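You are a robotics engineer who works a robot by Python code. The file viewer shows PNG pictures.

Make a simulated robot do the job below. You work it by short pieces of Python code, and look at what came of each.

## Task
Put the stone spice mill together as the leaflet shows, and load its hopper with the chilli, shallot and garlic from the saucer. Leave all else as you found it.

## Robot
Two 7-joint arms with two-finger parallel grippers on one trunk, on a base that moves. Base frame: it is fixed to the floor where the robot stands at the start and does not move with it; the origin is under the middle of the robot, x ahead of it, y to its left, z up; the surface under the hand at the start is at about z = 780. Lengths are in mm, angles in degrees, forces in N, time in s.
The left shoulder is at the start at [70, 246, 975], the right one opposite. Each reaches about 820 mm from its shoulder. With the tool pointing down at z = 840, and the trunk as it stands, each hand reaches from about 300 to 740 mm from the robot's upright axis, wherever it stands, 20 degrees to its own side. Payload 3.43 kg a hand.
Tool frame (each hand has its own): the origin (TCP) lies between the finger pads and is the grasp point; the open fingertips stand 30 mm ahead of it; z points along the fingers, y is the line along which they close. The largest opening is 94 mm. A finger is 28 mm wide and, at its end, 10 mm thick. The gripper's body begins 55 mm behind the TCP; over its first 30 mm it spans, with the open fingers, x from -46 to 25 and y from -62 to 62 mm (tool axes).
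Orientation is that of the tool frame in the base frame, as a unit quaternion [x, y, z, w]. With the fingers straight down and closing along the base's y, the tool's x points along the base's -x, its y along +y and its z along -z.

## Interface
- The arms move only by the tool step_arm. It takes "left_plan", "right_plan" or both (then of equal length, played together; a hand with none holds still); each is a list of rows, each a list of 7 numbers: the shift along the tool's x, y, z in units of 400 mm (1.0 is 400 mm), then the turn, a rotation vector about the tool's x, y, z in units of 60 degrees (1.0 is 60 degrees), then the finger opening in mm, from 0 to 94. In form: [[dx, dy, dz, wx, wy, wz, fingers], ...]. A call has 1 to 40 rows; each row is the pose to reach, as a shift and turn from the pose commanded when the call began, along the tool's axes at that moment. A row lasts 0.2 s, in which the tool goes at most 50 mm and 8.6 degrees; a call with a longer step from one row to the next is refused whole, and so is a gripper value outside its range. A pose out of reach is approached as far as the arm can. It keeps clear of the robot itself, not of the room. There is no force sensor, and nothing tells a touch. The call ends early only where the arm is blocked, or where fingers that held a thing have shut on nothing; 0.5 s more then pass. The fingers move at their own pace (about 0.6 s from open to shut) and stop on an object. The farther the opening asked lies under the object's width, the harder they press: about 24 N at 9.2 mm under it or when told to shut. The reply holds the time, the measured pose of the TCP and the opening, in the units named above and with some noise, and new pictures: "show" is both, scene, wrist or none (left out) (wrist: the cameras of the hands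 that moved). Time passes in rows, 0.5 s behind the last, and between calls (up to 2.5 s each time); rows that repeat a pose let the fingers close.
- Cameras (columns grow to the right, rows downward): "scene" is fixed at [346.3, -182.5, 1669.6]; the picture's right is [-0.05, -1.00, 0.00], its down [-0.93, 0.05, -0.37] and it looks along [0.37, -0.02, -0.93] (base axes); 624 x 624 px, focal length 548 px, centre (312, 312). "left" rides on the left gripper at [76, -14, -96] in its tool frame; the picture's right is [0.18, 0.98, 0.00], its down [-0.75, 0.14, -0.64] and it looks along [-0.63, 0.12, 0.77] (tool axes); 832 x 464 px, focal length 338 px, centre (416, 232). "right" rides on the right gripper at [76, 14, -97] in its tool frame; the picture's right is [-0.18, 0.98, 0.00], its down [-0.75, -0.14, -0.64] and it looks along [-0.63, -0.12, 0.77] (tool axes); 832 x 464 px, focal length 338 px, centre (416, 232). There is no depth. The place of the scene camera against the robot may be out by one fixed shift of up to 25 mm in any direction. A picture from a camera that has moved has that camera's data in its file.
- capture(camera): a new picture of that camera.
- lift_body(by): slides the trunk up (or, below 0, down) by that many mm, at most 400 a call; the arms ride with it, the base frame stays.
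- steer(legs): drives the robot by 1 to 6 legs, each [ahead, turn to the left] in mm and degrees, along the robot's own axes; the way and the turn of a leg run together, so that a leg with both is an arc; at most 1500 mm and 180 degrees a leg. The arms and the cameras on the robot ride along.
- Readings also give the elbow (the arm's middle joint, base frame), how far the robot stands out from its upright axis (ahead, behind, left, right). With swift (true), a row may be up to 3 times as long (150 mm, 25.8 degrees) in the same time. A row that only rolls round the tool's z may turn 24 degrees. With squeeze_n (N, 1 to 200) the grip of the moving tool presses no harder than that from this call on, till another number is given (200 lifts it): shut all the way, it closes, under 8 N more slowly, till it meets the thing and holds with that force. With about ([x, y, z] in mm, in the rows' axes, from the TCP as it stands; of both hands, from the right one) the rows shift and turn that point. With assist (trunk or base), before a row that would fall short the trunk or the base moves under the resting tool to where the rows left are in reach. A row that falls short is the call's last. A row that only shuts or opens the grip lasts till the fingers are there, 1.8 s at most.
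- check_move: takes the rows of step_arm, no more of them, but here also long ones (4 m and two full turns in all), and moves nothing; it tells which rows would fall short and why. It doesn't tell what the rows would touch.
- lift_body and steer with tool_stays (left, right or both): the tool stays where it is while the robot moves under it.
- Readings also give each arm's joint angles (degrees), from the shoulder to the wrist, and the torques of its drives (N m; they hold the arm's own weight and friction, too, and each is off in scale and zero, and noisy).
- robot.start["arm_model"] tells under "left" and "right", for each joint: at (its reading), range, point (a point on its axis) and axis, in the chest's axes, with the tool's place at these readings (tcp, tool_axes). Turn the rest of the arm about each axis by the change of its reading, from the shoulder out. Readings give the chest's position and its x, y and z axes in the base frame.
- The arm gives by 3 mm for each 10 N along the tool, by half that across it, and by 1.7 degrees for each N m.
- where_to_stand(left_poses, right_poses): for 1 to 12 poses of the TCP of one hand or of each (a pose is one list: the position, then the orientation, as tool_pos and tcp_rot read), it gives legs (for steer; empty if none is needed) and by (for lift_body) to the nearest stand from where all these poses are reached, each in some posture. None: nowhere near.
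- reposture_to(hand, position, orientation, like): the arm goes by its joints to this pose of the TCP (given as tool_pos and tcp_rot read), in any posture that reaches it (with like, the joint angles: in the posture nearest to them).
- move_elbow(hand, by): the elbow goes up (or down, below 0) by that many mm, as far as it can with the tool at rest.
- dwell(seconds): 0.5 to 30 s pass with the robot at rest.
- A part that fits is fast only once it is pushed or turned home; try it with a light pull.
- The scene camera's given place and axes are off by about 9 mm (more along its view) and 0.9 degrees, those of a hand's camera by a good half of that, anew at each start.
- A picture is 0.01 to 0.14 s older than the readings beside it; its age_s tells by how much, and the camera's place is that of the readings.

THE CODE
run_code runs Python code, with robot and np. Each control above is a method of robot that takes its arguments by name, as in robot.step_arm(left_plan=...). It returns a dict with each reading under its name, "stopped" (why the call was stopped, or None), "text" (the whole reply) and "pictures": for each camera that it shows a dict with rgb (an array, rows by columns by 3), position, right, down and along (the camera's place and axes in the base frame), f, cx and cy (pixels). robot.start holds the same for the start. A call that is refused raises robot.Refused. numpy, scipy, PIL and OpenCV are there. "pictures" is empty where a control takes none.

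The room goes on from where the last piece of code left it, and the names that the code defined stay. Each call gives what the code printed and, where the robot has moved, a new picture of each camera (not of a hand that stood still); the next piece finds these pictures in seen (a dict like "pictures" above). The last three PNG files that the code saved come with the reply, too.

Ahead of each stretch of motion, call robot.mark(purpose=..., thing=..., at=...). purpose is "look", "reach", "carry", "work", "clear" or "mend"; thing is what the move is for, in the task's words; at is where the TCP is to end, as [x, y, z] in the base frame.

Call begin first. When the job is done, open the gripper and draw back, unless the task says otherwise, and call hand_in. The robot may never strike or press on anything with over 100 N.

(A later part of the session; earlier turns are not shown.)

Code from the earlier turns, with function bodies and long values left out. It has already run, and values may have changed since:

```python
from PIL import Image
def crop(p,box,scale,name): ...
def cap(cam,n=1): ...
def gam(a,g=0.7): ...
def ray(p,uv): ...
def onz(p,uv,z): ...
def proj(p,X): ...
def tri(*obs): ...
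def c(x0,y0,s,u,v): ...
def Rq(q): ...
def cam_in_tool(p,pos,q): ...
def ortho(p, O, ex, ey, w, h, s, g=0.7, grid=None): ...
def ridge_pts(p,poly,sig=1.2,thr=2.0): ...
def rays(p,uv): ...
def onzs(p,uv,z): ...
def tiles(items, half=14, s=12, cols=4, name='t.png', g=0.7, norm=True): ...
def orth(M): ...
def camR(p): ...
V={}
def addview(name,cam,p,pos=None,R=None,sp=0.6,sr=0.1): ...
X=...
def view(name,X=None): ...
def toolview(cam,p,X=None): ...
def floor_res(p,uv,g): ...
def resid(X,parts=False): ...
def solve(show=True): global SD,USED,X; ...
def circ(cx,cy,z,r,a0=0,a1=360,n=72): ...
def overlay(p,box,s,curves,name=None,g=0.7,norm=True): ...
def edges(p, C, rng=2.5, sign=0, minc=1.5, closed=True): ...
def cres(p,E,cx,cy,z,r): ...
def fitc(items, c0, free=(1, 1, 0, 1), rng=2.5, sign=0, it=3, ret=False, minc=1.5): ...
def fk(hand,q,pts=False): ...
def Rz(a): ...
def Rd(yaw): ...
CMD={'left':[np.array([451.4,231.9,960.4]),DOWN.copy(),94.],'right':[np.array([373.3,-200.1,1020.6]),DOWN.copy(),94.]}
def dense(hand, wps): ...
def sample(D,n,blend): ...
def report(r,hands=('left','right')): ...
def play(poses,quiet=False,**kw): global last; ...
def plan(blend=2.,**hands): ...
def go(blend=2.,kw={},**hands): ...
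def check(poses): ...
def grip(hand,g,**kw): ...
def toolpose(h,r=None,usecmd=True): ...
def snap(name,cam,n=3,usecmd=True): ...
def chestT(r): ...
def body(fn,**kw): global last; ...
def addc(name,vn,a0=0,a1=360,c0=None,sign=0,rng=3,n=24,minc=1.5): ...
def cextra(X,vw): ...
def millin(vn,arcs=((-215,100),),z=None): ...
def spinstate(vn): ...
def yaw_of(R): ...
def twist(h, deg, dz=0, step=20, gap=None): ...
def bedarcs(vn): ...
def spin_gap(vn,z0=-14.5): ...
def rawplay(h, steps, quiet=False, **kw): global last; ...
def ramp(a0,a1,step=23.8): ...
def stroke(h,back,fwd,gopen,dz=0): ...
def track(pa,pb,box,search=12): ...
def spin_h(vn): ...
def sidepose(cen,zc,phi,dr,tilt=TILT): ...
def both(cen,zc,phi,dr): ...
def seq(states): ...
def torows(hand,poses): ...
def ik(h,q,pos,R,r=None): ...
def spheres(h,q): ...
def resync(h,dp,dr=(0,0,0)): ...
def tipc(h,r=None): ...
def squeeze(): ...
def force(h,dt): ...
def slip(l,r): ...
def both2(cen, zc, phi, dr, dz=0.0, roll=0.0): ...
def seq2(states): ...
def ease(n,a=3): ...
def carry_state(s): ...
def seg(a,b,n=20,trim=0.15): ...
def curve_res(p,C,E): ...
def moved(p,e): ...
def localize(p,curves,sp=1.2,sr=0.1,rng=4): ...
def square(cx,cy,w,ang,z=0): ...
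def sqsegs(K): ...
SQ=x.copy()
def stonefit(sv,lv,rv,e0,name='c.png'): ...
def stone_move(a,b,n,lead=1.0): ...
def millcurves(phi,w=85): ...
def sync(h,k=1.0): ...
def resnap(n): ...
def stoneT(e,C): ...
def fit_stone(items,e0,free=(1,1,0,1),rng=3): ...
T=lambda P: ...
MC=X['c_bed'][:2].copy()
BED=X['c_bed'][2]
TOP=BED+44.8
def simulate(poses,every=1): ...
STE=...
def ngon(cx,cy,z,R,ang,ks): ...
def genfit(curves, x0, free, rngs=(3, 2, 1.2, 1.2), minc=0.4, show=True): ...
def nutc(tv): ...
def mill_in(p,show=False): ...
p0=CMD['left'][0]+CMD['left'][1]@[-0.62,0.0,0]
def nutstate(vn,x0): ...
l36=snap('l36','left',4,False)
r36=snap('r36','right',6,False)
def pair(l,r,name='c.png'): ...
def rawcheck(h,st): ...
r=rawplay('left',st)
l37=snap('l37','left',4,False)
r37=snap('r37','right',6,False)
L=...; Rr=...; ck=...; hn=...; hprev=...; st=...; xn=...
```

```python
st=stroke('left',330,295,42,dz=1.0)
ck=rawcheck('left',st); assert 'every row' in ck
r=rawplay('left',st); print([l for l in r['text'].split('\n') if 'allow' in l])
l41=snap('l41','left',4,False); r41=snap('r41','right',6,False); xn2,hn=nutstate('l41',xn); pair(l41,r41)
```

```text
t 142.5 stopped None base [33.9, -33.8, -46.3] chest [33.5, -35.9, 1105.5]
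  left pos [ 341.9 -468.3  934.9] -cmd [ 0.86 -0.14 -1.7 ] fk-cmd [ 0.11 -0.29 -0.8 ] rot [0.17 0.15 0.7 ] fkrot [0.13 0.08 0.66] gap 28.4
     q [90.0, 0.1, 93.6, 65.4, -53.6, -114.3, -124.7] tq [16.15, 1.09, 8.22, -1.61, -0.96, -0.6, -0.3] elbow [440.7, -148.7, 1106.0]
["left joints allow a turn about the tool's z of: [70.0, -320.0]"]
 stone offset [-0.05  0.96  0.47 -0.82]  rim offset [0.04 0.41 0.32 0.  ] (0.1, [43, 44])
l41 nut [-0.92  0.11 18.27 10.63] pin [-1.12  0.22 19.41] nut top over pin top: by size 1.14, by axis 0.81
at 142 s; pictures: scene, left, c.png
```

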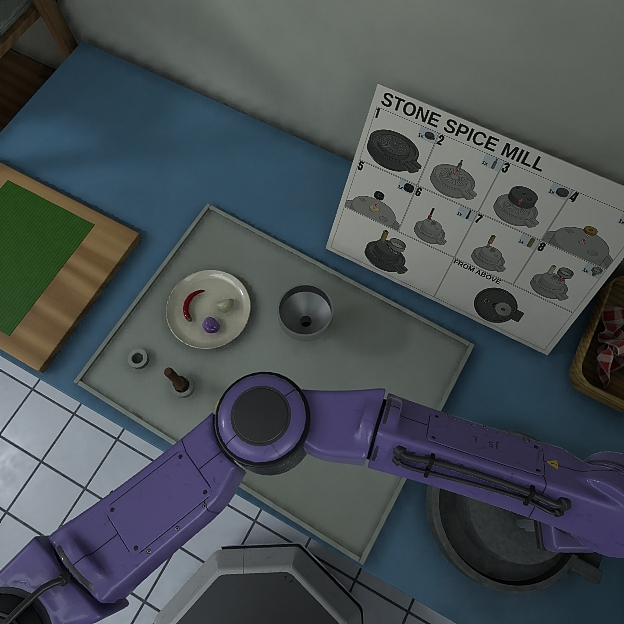

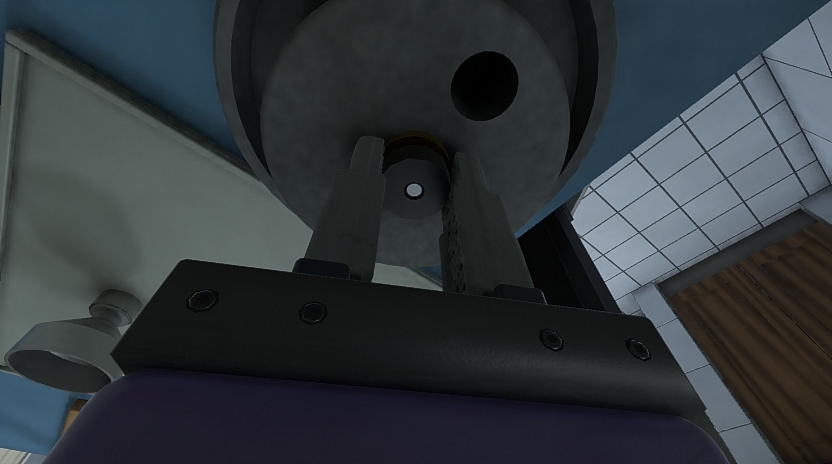

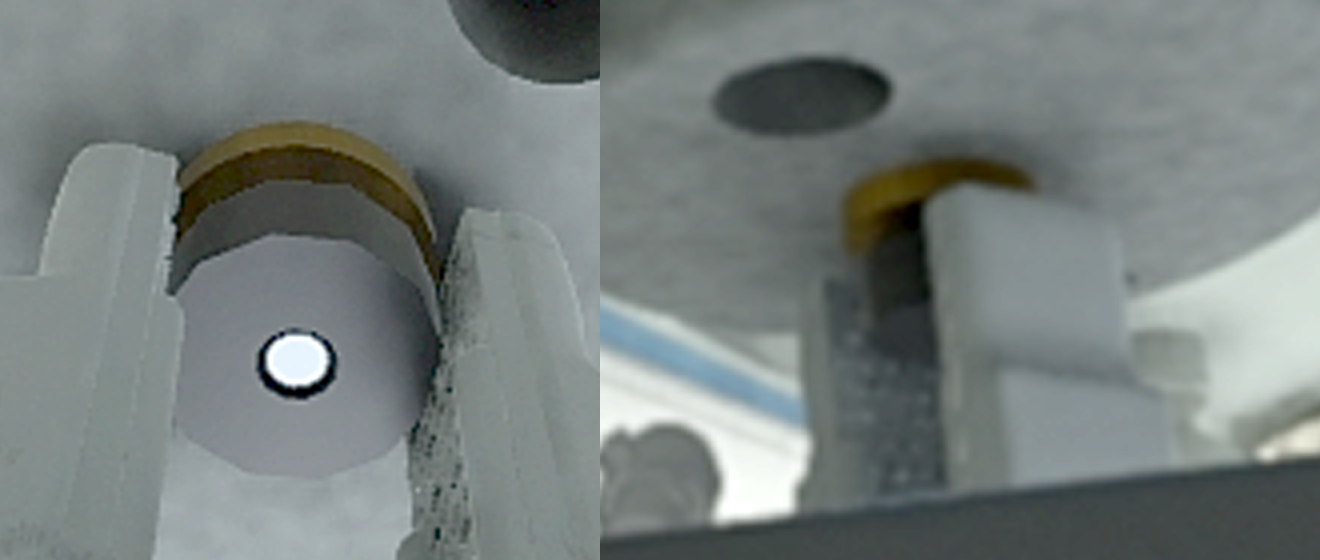

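```python
PT=X['p_peg_top'].copy(); l_=view('l0'); l33=view('l33'); l34=view('l34'); l1=view('l1'); l2=view('l2')
col=fitc([(l33,-140,70),(l_,-140,-60),(l_,20,60)],[PT[0],PT[1],817,11],(1,1,1,1),rng=4); print('collar',col)
ring=fitc([(l33,-120,50),(l_,60,220)],[PT[0],PT[1],799,18.5],(1,1,1,1),rng=4,sign=-1); print('ring',ring)
def box(cx,cy,w,ang,z0,z1):
    A=square(cx,cy,w,ang,z0);B=square(cx,cy,w,ang,z1); return np.vstack([seg(a,b,12,0) for a,b in zip(A,B)]+sqsegs(A))
cs=[circ(*col[0]),circ(*ring[0]),box(*col[0][:2],14.5,-32.3,787.5,812)]
Image.fromarray(np.hstack([overlay(l33,(400,0,475,75),9,cs,g=0.45),overlay(l34,(395,15,495,115),6.75,cs,g=0.45)])).save('a.png')
Image.fromarray(np.hstack([overlay(l_,(95,130,175,200),9,cs,g=0.45),overlay(l2,(180,0,280,87.5),7.2,cs,g=0.45)])).save('b.png')
```

```text
collar (array([560.5 ,   8.77, 818.45,  11.02]), 0.19, [52, 43, 60])
ring (array([560.05,   9.07, 800.93,  18.7 ]), 0.1, [39, 58])
at 142 s; pictures: a.png, b.png
```

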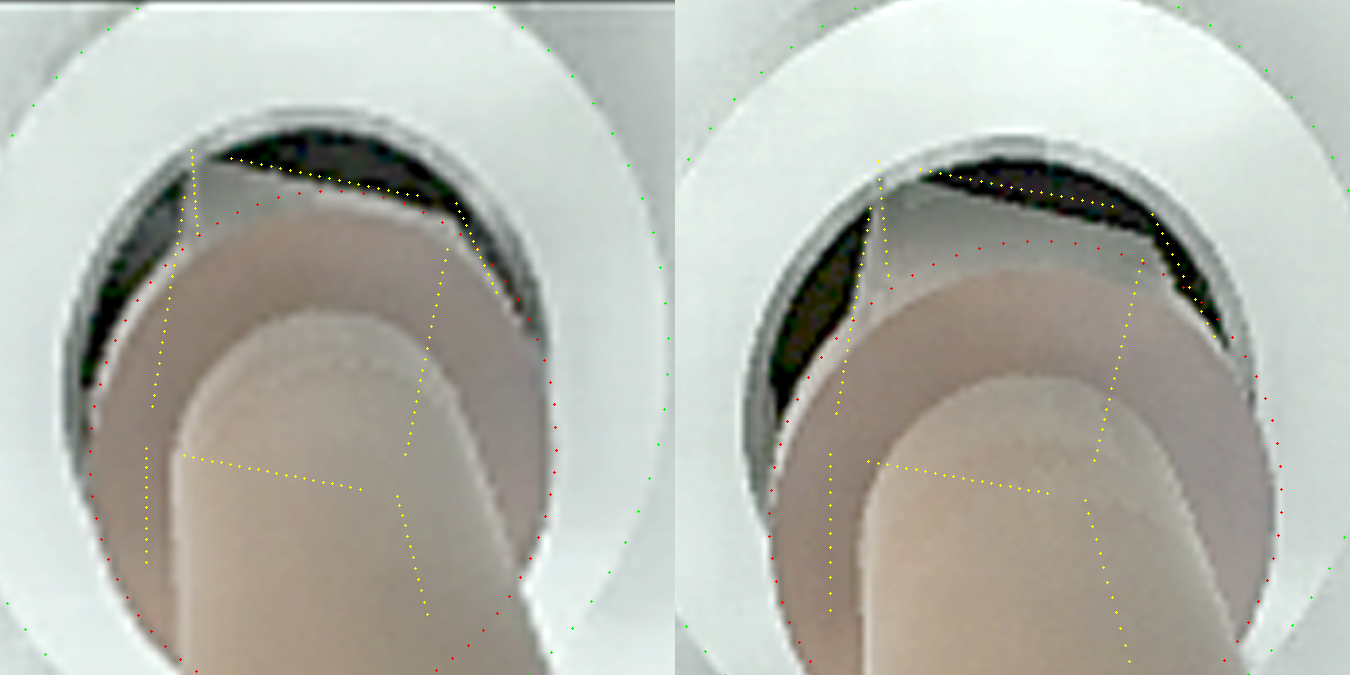

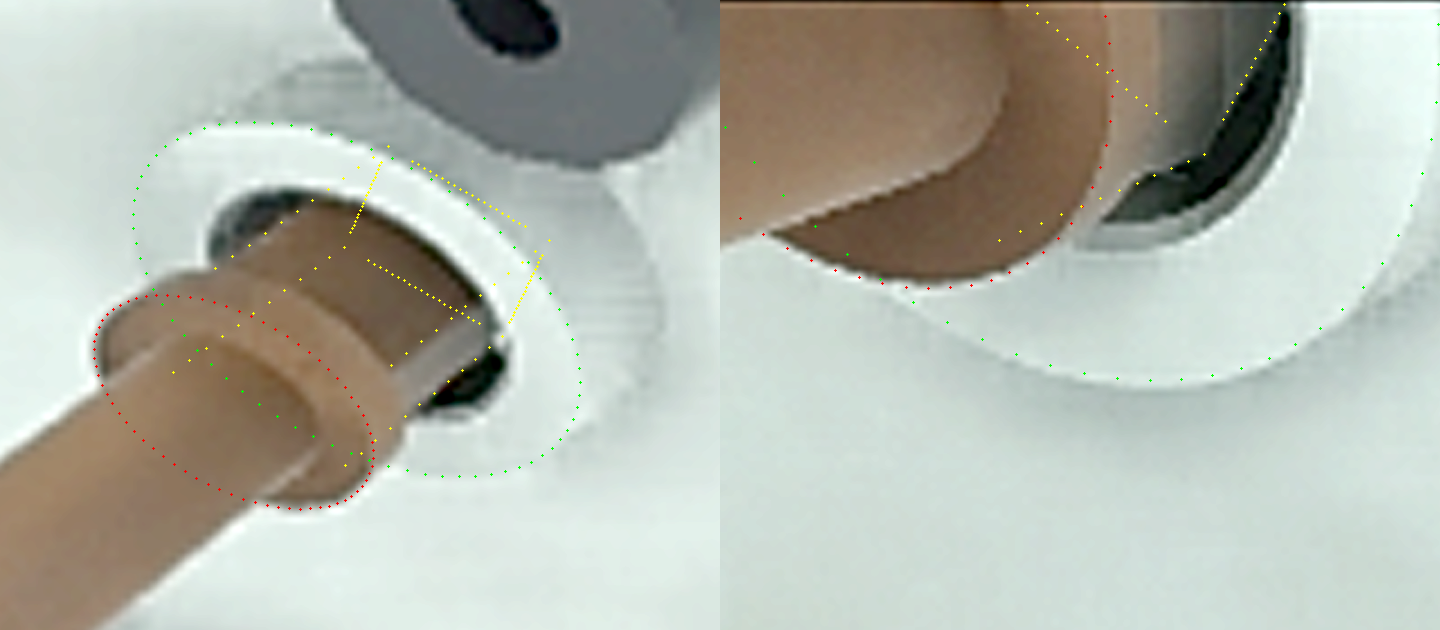

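```python
robot.mark(purpose='clear',thing='black nut of the spice mill',at=[341,-468.2,975])
go(left=[(None,None,44,20,1.5),(CMD['left'][0]+[0,0,38],None,44,22)],blend=1.3)
l42=snap('l42','left',3,False); r42=snap('r42','right',6,False); pair(l42,r42,'a.png')
YP=-165
robot.mark(purpose='reach',thing='handle peg of the spice mill',at=[559.9,9,851.4])
pl=plan(left=[([380,-385,990],Rd(-255),None,42),([PT[0]-5,PT[1]-10,962],Rd(YP),40,44),([*PT[:2],932],None,None,22)],blend=2.2); check(pl); simulate(pl,20)
play(pl)
l43=snap('l43','left',4,False); s43=snap('s43','scene',6); r43=snap('r43','right',6,False); sync('left')
overlay(l43,(360,50,480,190),7,cs+[circ(*PT,5)],'c.png',g=0.45);
```

```text
t 144.3 stopped None base [33.9, -33.8, -46.3] chest [34.1, -36.0, 1105.2]
  left pos [ 341.6 -468.   974.2] -cmd [ 0.56  0.16 -0.4 ] fk-cmd [0.49 0.13 1.37] rot [0.08 0.08 0.06] fkrot [0.23 0.06 0.03] gap 44.3
     q [94.0, -0.4, 95.2, 64.3, -48.1, -119.1, -123.0] tq [14.29, -0.37, 6.81, -1.11, 0.21, -0.04, 0.05] elbow [434.8, -146.7, 1126.0]
every row is in reach
1 clear 112 err 0.0 [  94.    2.   95.   67.  -48. -119. -121.] elbow [ 444. -143. 1129.]
18 clear 383 err 0.0 [ 110.  107.   76.  133.  -50. -121.  -51.] elbow [ 432.  316. 1078.]
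least clearance 112
t 148.3 stopped None base [33.9, -33.8, -46.3] chest [34.0, -35.5, 1107.2]
  left pos [560.7   8.4 933. ] -cmd [ 0.99 -0.57  1.  ] fk-cmd [-0.78  0.18  1.62] rot [ 0.13 -0.1   0.06] fkrot [ 0.11 -0.03 -0.  ] gap 41.5
     q [110.7, 107.3, 75.1, 132.7, -49.7, -121.0, -50.8] tq [3.5, -5.11, 6.13, -0.41, -0.02, 0.01, -0.03] elbow [431.0, 316.4, 1075.9]
at 148 s; pictures: scene, left, a.png, c.png
```

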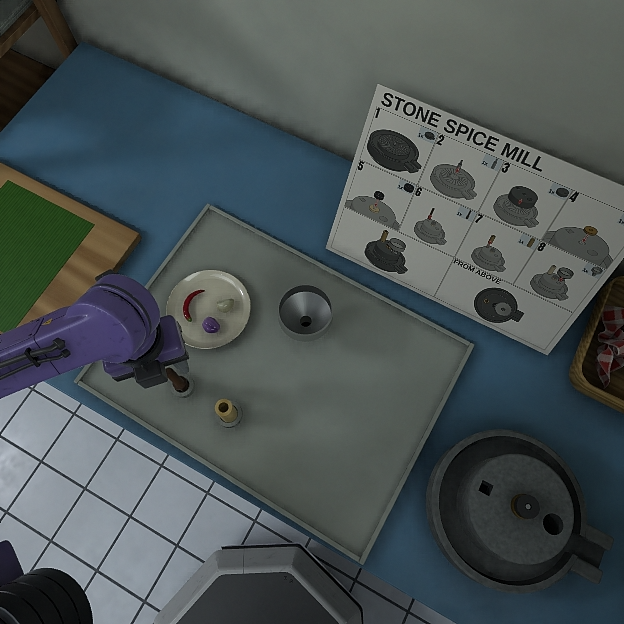

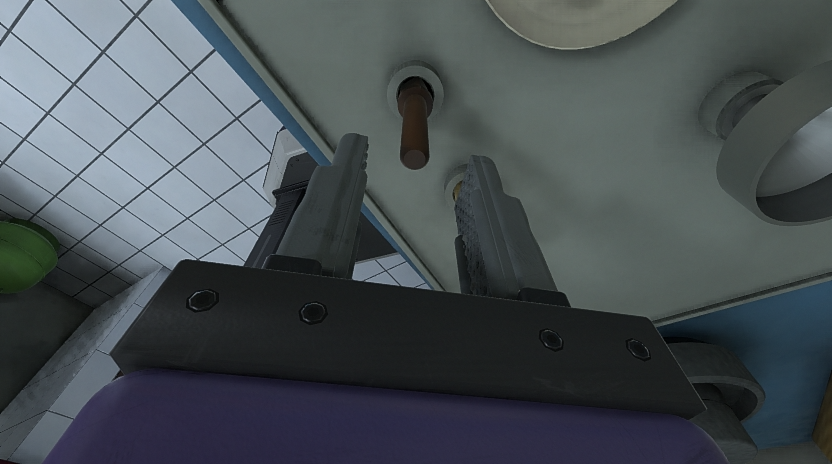

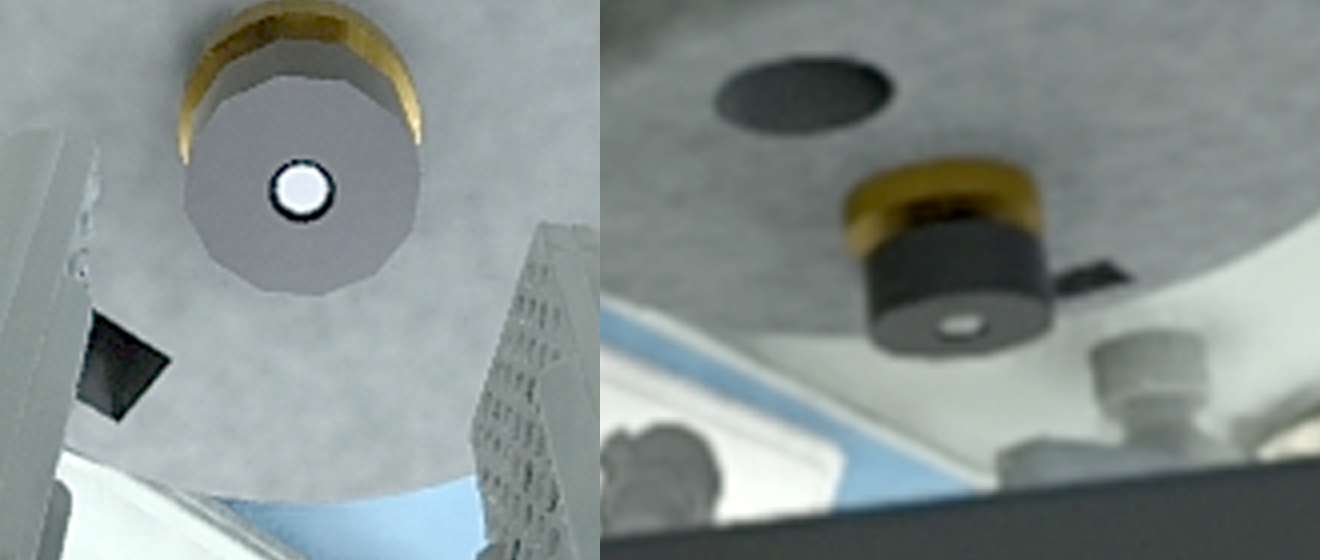

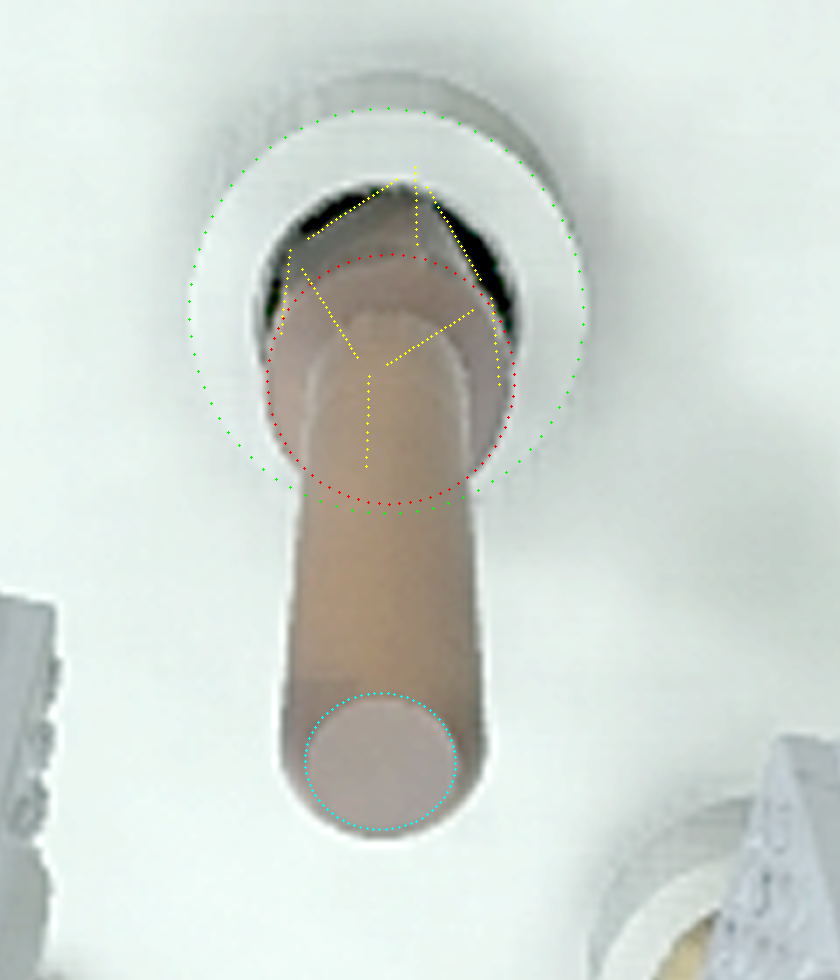

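```python
t=fitc([(l43,0,360)],[*PT,5],rng=2)[0]; print(t)
go(left=[([*t[:2],900],Rd(YP),36,22),([*t[:2],851.8],None,30,18)],blend=1.6)
grip('left',0)
l44=snap('l44','left',4,False)
overlay(l44,(350,80,490,300),5,cs+[circ(*PT,5)],'c.png',g=0.45);
```

```text
[559.18   8.55 888.87   5.22]
t 150.1 stopped None base [33.9, -33.8, -46.3] chest [34.0, -35.5, 1107.2]
  left pos [560.6   8.5 851.4] -cmd [ 1.42 -0.05 -0.4 ] fk-cmd [0.7  1.2  0.16] rot [-0.26  0.2   0.06] fkrot [-0.28  0.03  0.02] gap 30.5
     q [108.8, 107.8, 61.2, 131.2, -69.1, -103.1, -60.9] tq [3.14, -6.44, 6.41, 0.61, 0.01, 0.04, -0.04] elbow [428.2, 319.1, 1071.1]
t 150.6 stopped None base [33.9, -33.8, -46.3] chest [34.0, -35.5, 1107.2]
  left pos [560.7   8.5 851. ] -cmd [ 1.52 -0.05 -0.8 ] fk-cmd [0.66 0.81 0.22] rot [-0.26  0.2   0.06] fkrot [-0.26  0.01 -0.07] gap 13.2
     q [108.8, 107.7, 61.2, 131.2, -69.1, -103.1, -60.9] tq [3.98, -5.28, 6.66, 1.1, 0.09, -0.03, 0.02] elbow [428.2, 317.4, 1071.3]
at 151 s; pictures: scene, left, c.png
```

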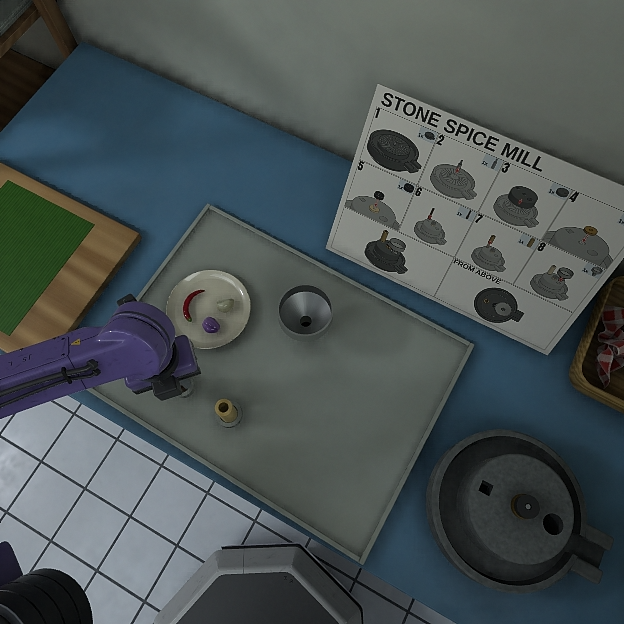

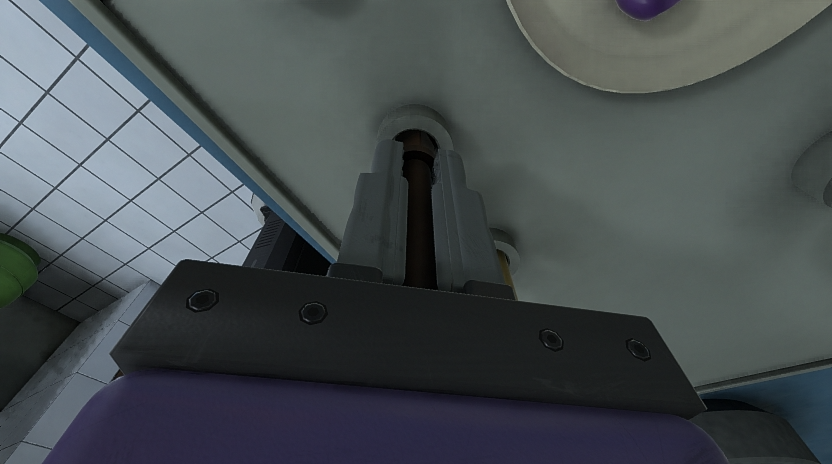

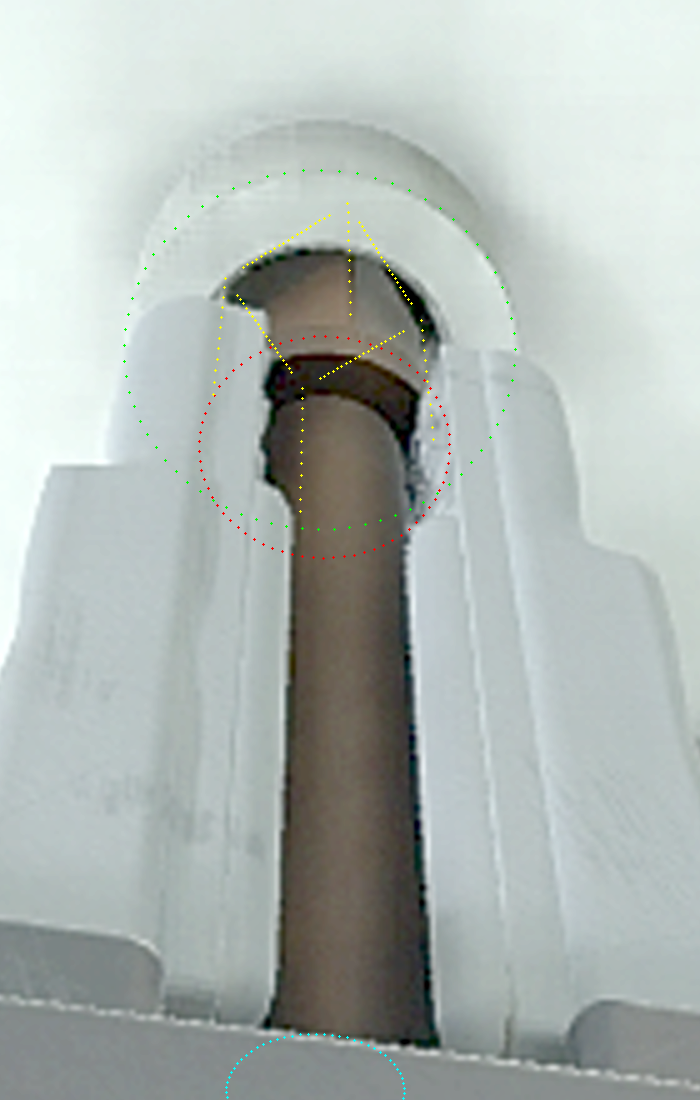

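```python
s43=view('s43'); STE=fit_stone([(s43,circ(44.1,0,0,12.95),1),(s43,circ(0,0,-3.4,70.2,-70,120),0)]+[(s43,C,0) for C in sqsegs(square(*SQ))],STE)
HS=stoneT(STE,np.array([[SQ[0],SQ[1],0]]))[0]; print(HS)
sync('left',0.6); p0=CMD['left'][0].copy(); YQ=YP+90
robot.mark(purpose='carry',thing='handle peg of the spice mill',at=[*HS[:2].round(1).tolist(),931])
pl=plan(left=[(p0+[0,0,24],None,None,14),(p0+[-3,-8,100],None,None,40),([HS[0]+10,HS[1]+24,992],Rd(YQ),None,44),([*HS[:2],972],None,None,18)],blend=2.2); check(pl); simulate(pl,30)
play(pl)
l45=snap('l45','left',6,False); r45=snap('r45','right',8,False)
tv=toolview('left',V['l45']['p'])
Image.fromarray(np.hstack([overlay(l45,(370,85,470,200),7,[np.vstack(sqsegs(stoneT(STE,square(*SQ))))],g=0.45),overlay(r45,(430,255,510,335.5),10,[np.vstack(sqsegs(stoneT(STE,square(*SQ))))],g=0.45)])).save('c.png')
```

```text
stone [ 341.01 -466.89  893.12 -122.29] [-0.2, 0.21, -0.2, -0.11, -0.1, -0.29]
[ 368.28 -423.94  893.12]
every row is in reach
1 clear 383 err 0.0 [ 109.  107.   62.  131.  -68. -104.  -60.] elbow [ 430.  317. 1074.]
19 clear 150 err 0.0 [111.   9.  72.  79. -37. -97.  66.] elbow [ 463. -104. 1202.]
least clearance 150
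t 154.9 stopped None base [33.9, -33.8, -46.3] chest [33.9, -35.7, 1107.4]
  left pos [ 369.4 -424.3  971.2] -cmd [ 1.12 -0.36 -0.8 ] fk-cmd [ 0.76 -0.76  1.43] rot [-0.14 -0.18  0.27] fkrot [-0.07 -0.08  0.25] gap 13.2
     q [110.6, 9.2, 72.9, 78.5, -37.4, -97.8, 66.2] tq [13.08, 2.0, 6.77, -5.63, 0.03, 0.0, 0.01] elbow [464.4, -105.8, 1197.5]
at 155 s; pictures: scene, left, c.png
```

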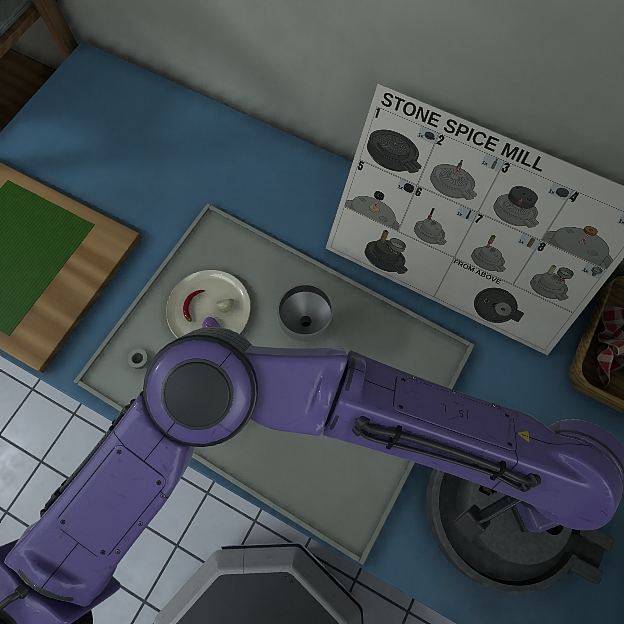

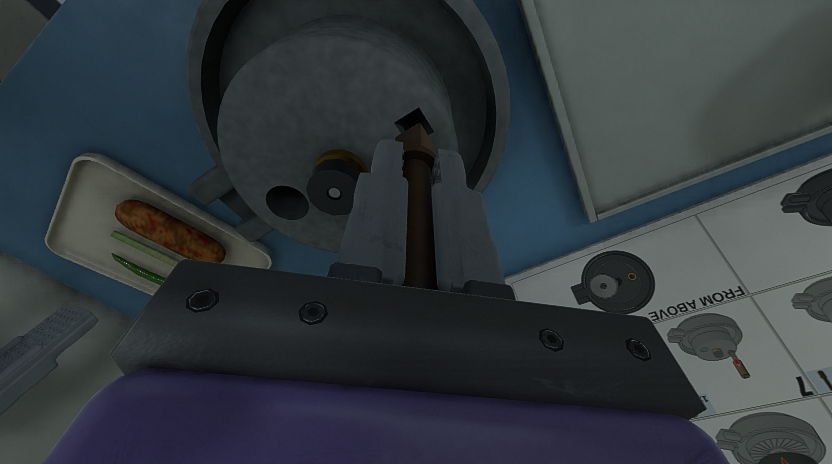

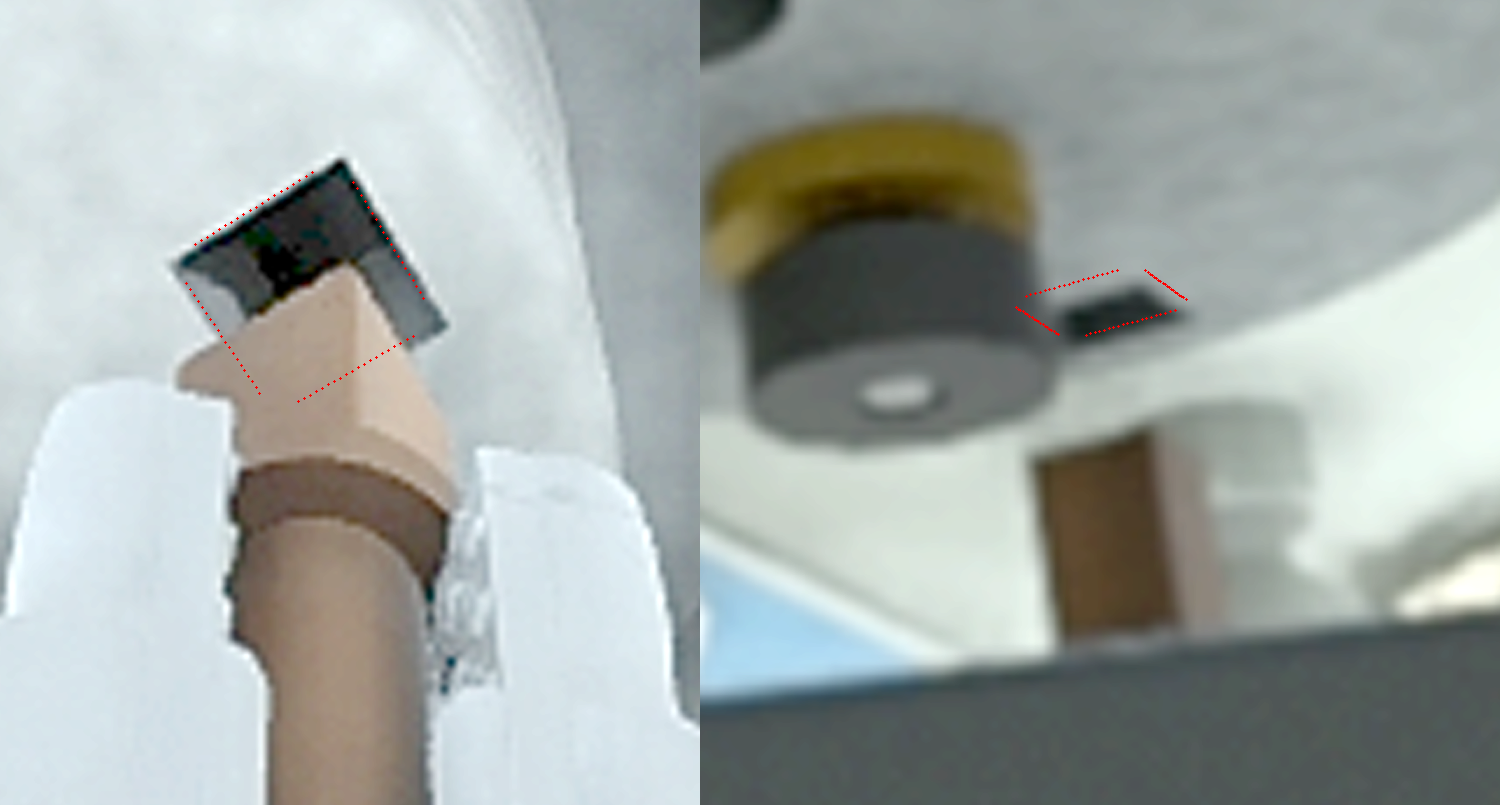

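```python
SQW=sqsegs(stoneT(STE,square(*SQ))); FH=stoneT(STE,np.array([[44.1,0,0]]))[0]
for i,C in enumerate(SQW): print(i,(C.mean(0)-HS))
lL=localize(l45,[(C,0) for C in SQW]+[(circ(*FH,12.95,n=30),1),(circ(*X['c_rim'],20,90,25),1),(circ(*X['c_rim'],140,200,25),1),(circ(*STE[:2],TOP-3.4,70.2,180,270,25),0)],sp=1.5,sr=0.08)
rL=localize(r45,[(C,0) for C in SQW]+[(circ(*FH,12.95,n=40),1),(circ(*STE[:2],TOP-2.3,69.4,0,110,30),0),(circ(*X['c_rim'],150,220,25),1)],sp=1.5,sr=0.08)
def hole_c(x): return [(lL,C,0) for C in sqsegs(square(x[0],x[1],x[2],x[3],TOP))]
xh=genfit(lambda x:[(lL,C[sl],0) for C,sl in zip(sqsegs(square(x[0],x[1],x[2],x[3],TOP)),(slice(0,20),slice(0,20),slice(0,7),slice(16,20)))],[*HS[:2],15.1,-32.5],(1,1,1,1),(2,1.5,1.2))
def foot_c(x):
    A=square(x[0],x[1],x[3],x[4],x[2]); S_=sqsegs(A); up=np.array([0,0,1.])
    return [(lL,S_[0],0),(lL,S_[1],0),(lL,seg(A[1]+up*2,A[1]+up*22),0),(rL,S_[2],0),(rL,seg(A[3]+up*2,A[3]+up*22),0),(rL,seg(A[2]+up*2,A[2]+up*22),0),(rL,seg(A[1]+up*2,A[1]+up*20),0)]
xf=genfit(foot_c,[HS[0],HS[1]-0.5,907.5,14.2,-32.5],(1,1,1,1,1),(3,2,1.5,1.2))
print('foot - hole',xf[:2]-xh[:2],'height',xf[2]-TOP,'turn',xf[4]-xh[3],'foot in tool',lL['tR'].T@(xf[:3]-lL['tpos']))
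print('collar in tool',fitc([(tv,-20,50)],[0,0,33.3,11],(1,1,0,0),rng=3,sign=1),'shaft',fitc([(tv,-20,60)],[0,0,33.3,7],(1,1,0,0),rng=3,sign=-1))
Image.fromarray(np.hstack([overlay(p,b,s_,[np.vstack(sqsegs(square(*xh,TOP))),np.vstack([C for q,C,_ in foot_c(xf) if q is p])],g=0.45) for p,b,s_ in((lL,(370,85,470,200),7),(rL,(430,255,510,335.5),10))])).save('c.png')
```

```text
0 [ 6.35 -4.06  0.  ]
1 [4.06 6.35 0.  ]
2 [-6.35  4.06  0.  ]
3 [-4.06 -6.35  0.  ]
localize [ 0.04 -1.02 -0.94  0.44  0.21 -0.19] med 0.28 [9, 20, 20, 12, 30, 20, 19, 25]
localize [ 0.19  0.19 -1.89 -0.02  0.03 -0.05] med 0.19 [6, 20, 20, 19, 40, 22, 24]
[ 368.35 -424.29   15.78  -32.28] med 0.07 51
[ 369.26 -424.87  908.06   14.    -34.44] med 0.11 140
foot - hole [ 0.91 -0.58] height 14.940401922041247 turn -2.156244458199744 foot in tool [ 0.25  0.16 63.31]
collar in tool (array([-1.2 ,  0.29, 33.3 , 11.  ]), 0.1, [56]) shaft (array([-1.2 ,  0.31, 33.3 ,  7.  ]), 0.1, [60])
at 155 s; pictures: c.png
```

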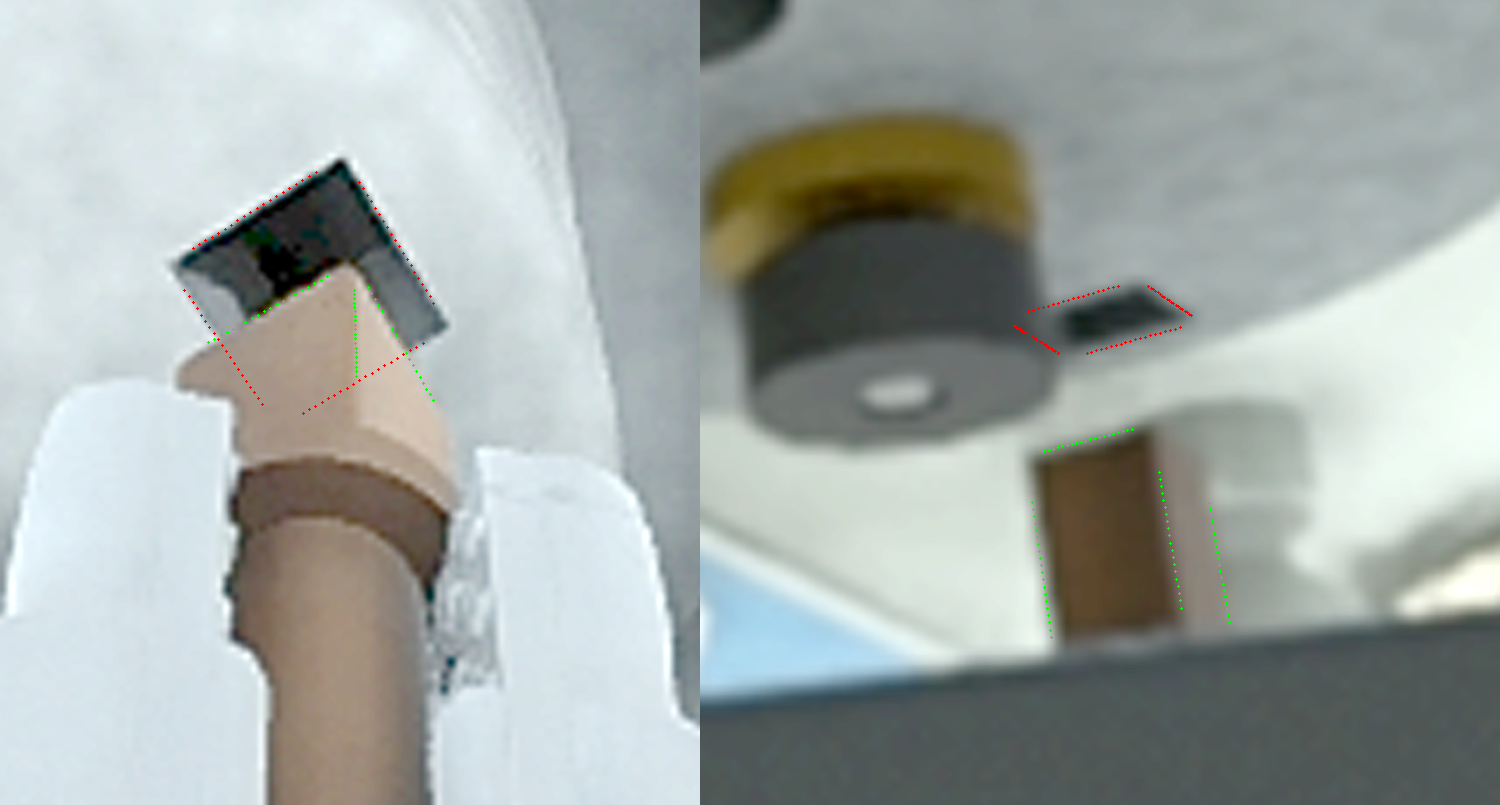

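```python
p0=CMD['left'][0]+[-0.9,0.6,0]
go(left=[(p0-[0,0,6],Rd(YQ+2.0),None,5),(p0-[0,0,12],None,None,5)],blend=1.5)
l46=snap('l46','left',6,False); r46=snap('r46','right',8,False)
SQ2=np.array([SQ[0],SQ[1],15.7,SQ[3]]); SQW=sqsegs(stoneT(STE,square(*SQ2)))
lL=localize(l46,[(SQW[0][8:],0),(SQW[1],0),(circ(*FH,12.95,n=30),1),(circ(*X['c_rim'],20,90,25),1),(circ(*X['c_rim'],140,200,25),1),(circ(*STE[:2],TOP-3.4,70.2,180,270,25),0)],sp=1.5,sr=0.03)
rL=localize(r46,[(SQW[2],0),(SQW[1],0)]+[(circ(*FH,12.95,n=40),1),(circ(*STE[:2],TOP-2.3,69.4,75,120,30),0),(circ(*STE[:2],TOP-2.3,69.4,-40,10,30),0),(circ(*X['c_rim'],150,220,25),1)],sp=1.5,sr=0.05)
xf=genfit(foot_c,[*xh[:2],896.1,14.0,-32.4],(1,1,1,0,1),(2,1.5,1.2))
print('foot - hole',xf[:2]-HS[:2],'height',xf[2]-TOP,'foot in tool',lL['tR'].T@(xf[:3]-lL['tpos']),'hole in tool',lL['tR'].T@(HS-lL['tpos']))
Image.fromarray(np.hstack([overlay(p,b,s_,[np.vstack(SQW),np.vstack([C for q,C,_ in foot_c(xf) if q is p])],g=0.45) for p,b,s_ in((lL,(370,85,470,200),7),(rL,(430,255,510,335.5),10))])).save('c.png')
```

```text
t 156.1 stopped None base [33.9, -33.8, -46.3] chest [33.9, -35.8, 1107.4]
  left pos [ 367.8 -423.4  959.9] -cmd [ 0.42 -0.06 -0.1 ] fk-cmd [-0.09  0.27  1.26] rot [ 0.02 -0.16  0.09] fkrot [ 0.   -0.09  0.12] gap 13.2
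     q [110.2, 9.2, 71.7, 79.5, -38.5, -95.7, 67.7] tq [13.12, 1.69, 6.71, -5.22, 0.04, 0.06, -0.02] elbow [464.8, -105.2, 1198.6]
localize [-0.01  0.37 -1.14 -0.01  0.05  0.  ] med 0.39 [4, 20, 30, 22, 19, 25]
localize [ 0.37  0.19 -1.98 -0.02  0.04  0.  ] med 0.18 [20, 5, 40, 30, 27, 24]
[ 367.96 -423.02  895.04   14.    -32.02] med 0.13 128
foot - hole [-0.31  0.93] height 1.9201208555600715 foot in tool [-0.25  0.29 64.4 ] hole in tool [-1.23  0.31 66.32]
at 156 s; pictures: scene, left, c.png
```

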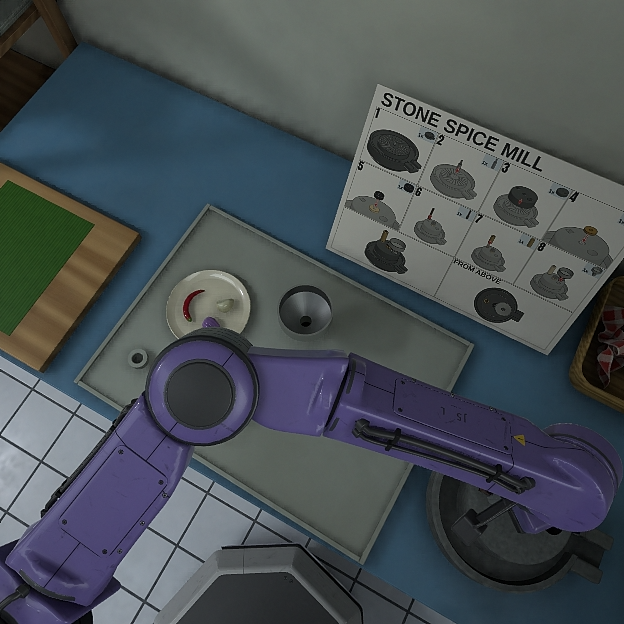

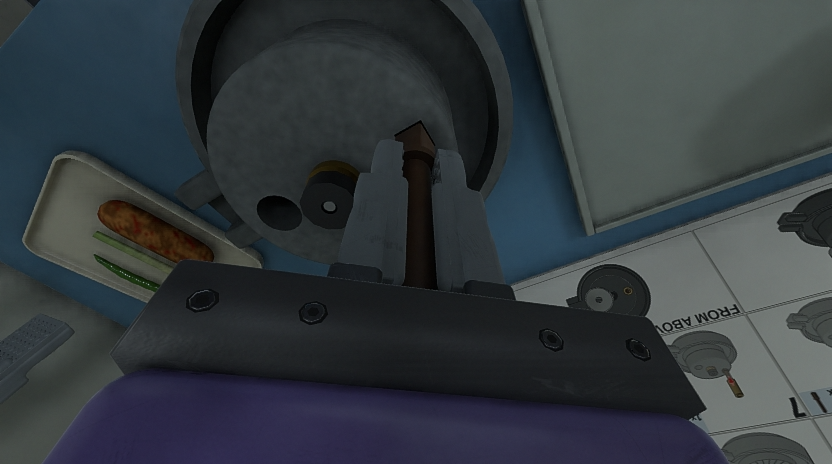

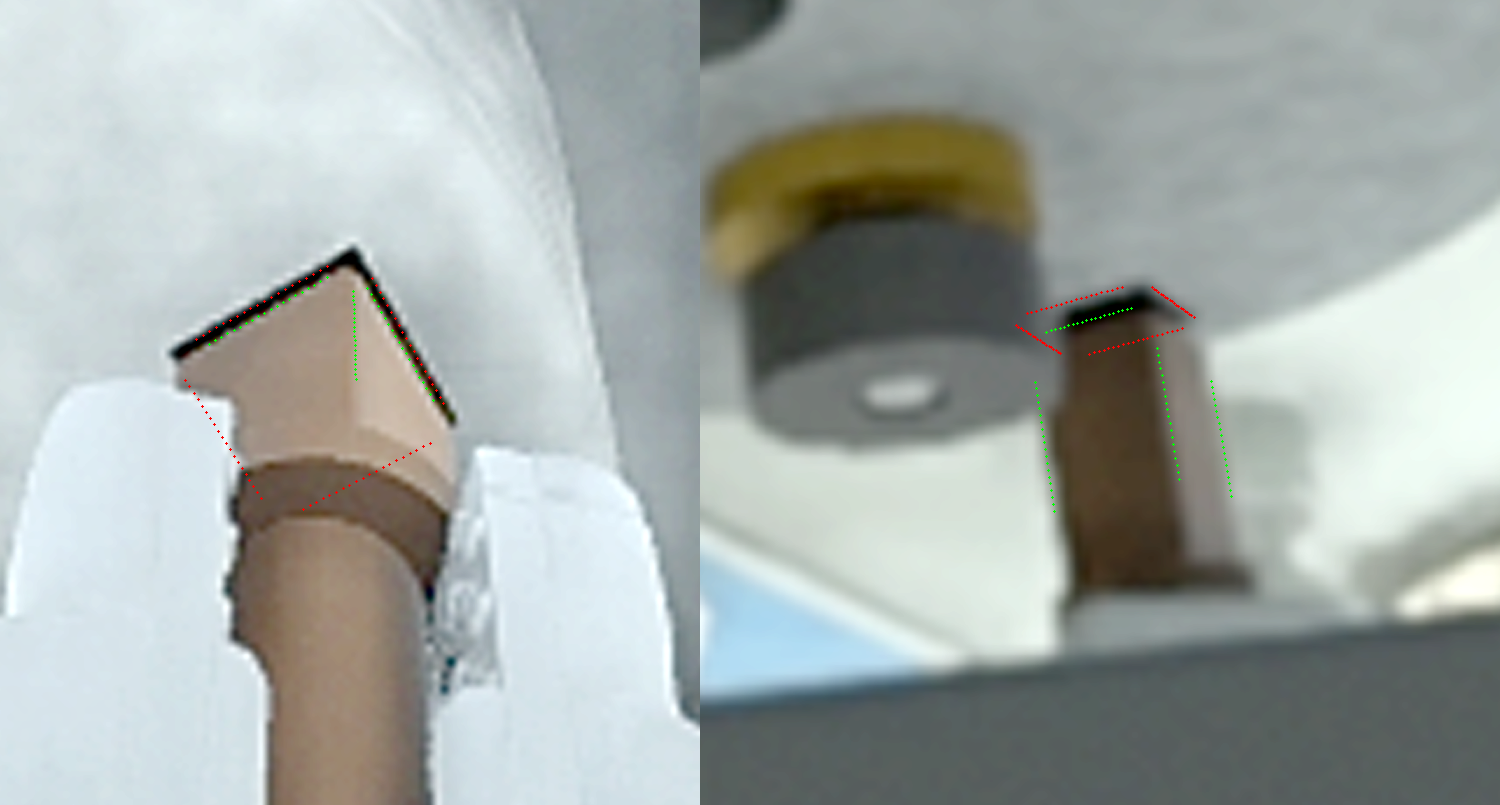

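```python
robot.mark(purpose='work',thing='handle peg of the spice mill',at=[*HS[:2].round(1).tolist(),931])
p0=CMD['left'][0]+[0.35,-0.55,0]
go(left=[(p0-[0,0,1],None,None,3,0.8),(p0-[0,0,10],None,None,4)],blend=1.3)
if toolpose('left',None,False)[0][2]-CMD['left'][0][2]<2.5:
    go(left=[(p0-[0,0,29.5],None,None,5)],blend=1.3)
l47=snap('l47','left',4,False); r47=snap('r47','right',8,False)
print('peg in hand',track(V['l46']['p'],l47,(406,148,432,170),6))
def pair2(l,r,name='c.png'): Image.fromarray(np.hstack([overlay(l,(370,85,470,200),7,[],g=0.45),overlay(r,(430,255,510,335.5),10,[],g=0.45)])).save(name)
pair2(l47,r47)
```

```text
t 157.5 stopped None base [33.9, -33.8, -46.3] chest [33.5, -35.4, 1107.4]
  left pos [ 368.9 -423.6  949.9] -cmd [ 1.17  0.29 -0.1 ] fk-cmd [ 0.87 -0.08  1.03] rot [ 0.    0.   -0.01] fkrot [0.   0.01 0.1 ] gap 13.2
     q [109.3, 9.0, 71.0, 79.2, -39.5, -94.4, 66.9] tq [13.52, 3.45, 6.41, -5.53, -0.38, -0.09, 0.03] elbow [466.0, -108.4, 1193.8]
t 158.9 stopped None base [33.9, -33.8, -46.3] chest [34.3, -36.2, 1105.0]
  left pos [ 369.3 -424.5  932.6] -cmd [ 1.57 -0.61  2.1 ] fk-cmd [ 1.31 -1.34  1.89] rot [-0.07 -0.09  0.09] fkrot [-0.17 -0.02  0.09] gap 13.2
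     q [107.4, 9.0, 70.8, 79.5, -42.0, -92.8, 66.8] tq [12.13, 2.48, 5.69, -4.53, -0.11, -0.06, 0.0] elbow [468.9, -108.8, 1184.0]
peg in hand (array([ 0.  , -0.12]), 0.9128140807151794)
at 159 s; pictures: scene, left, c.png
```

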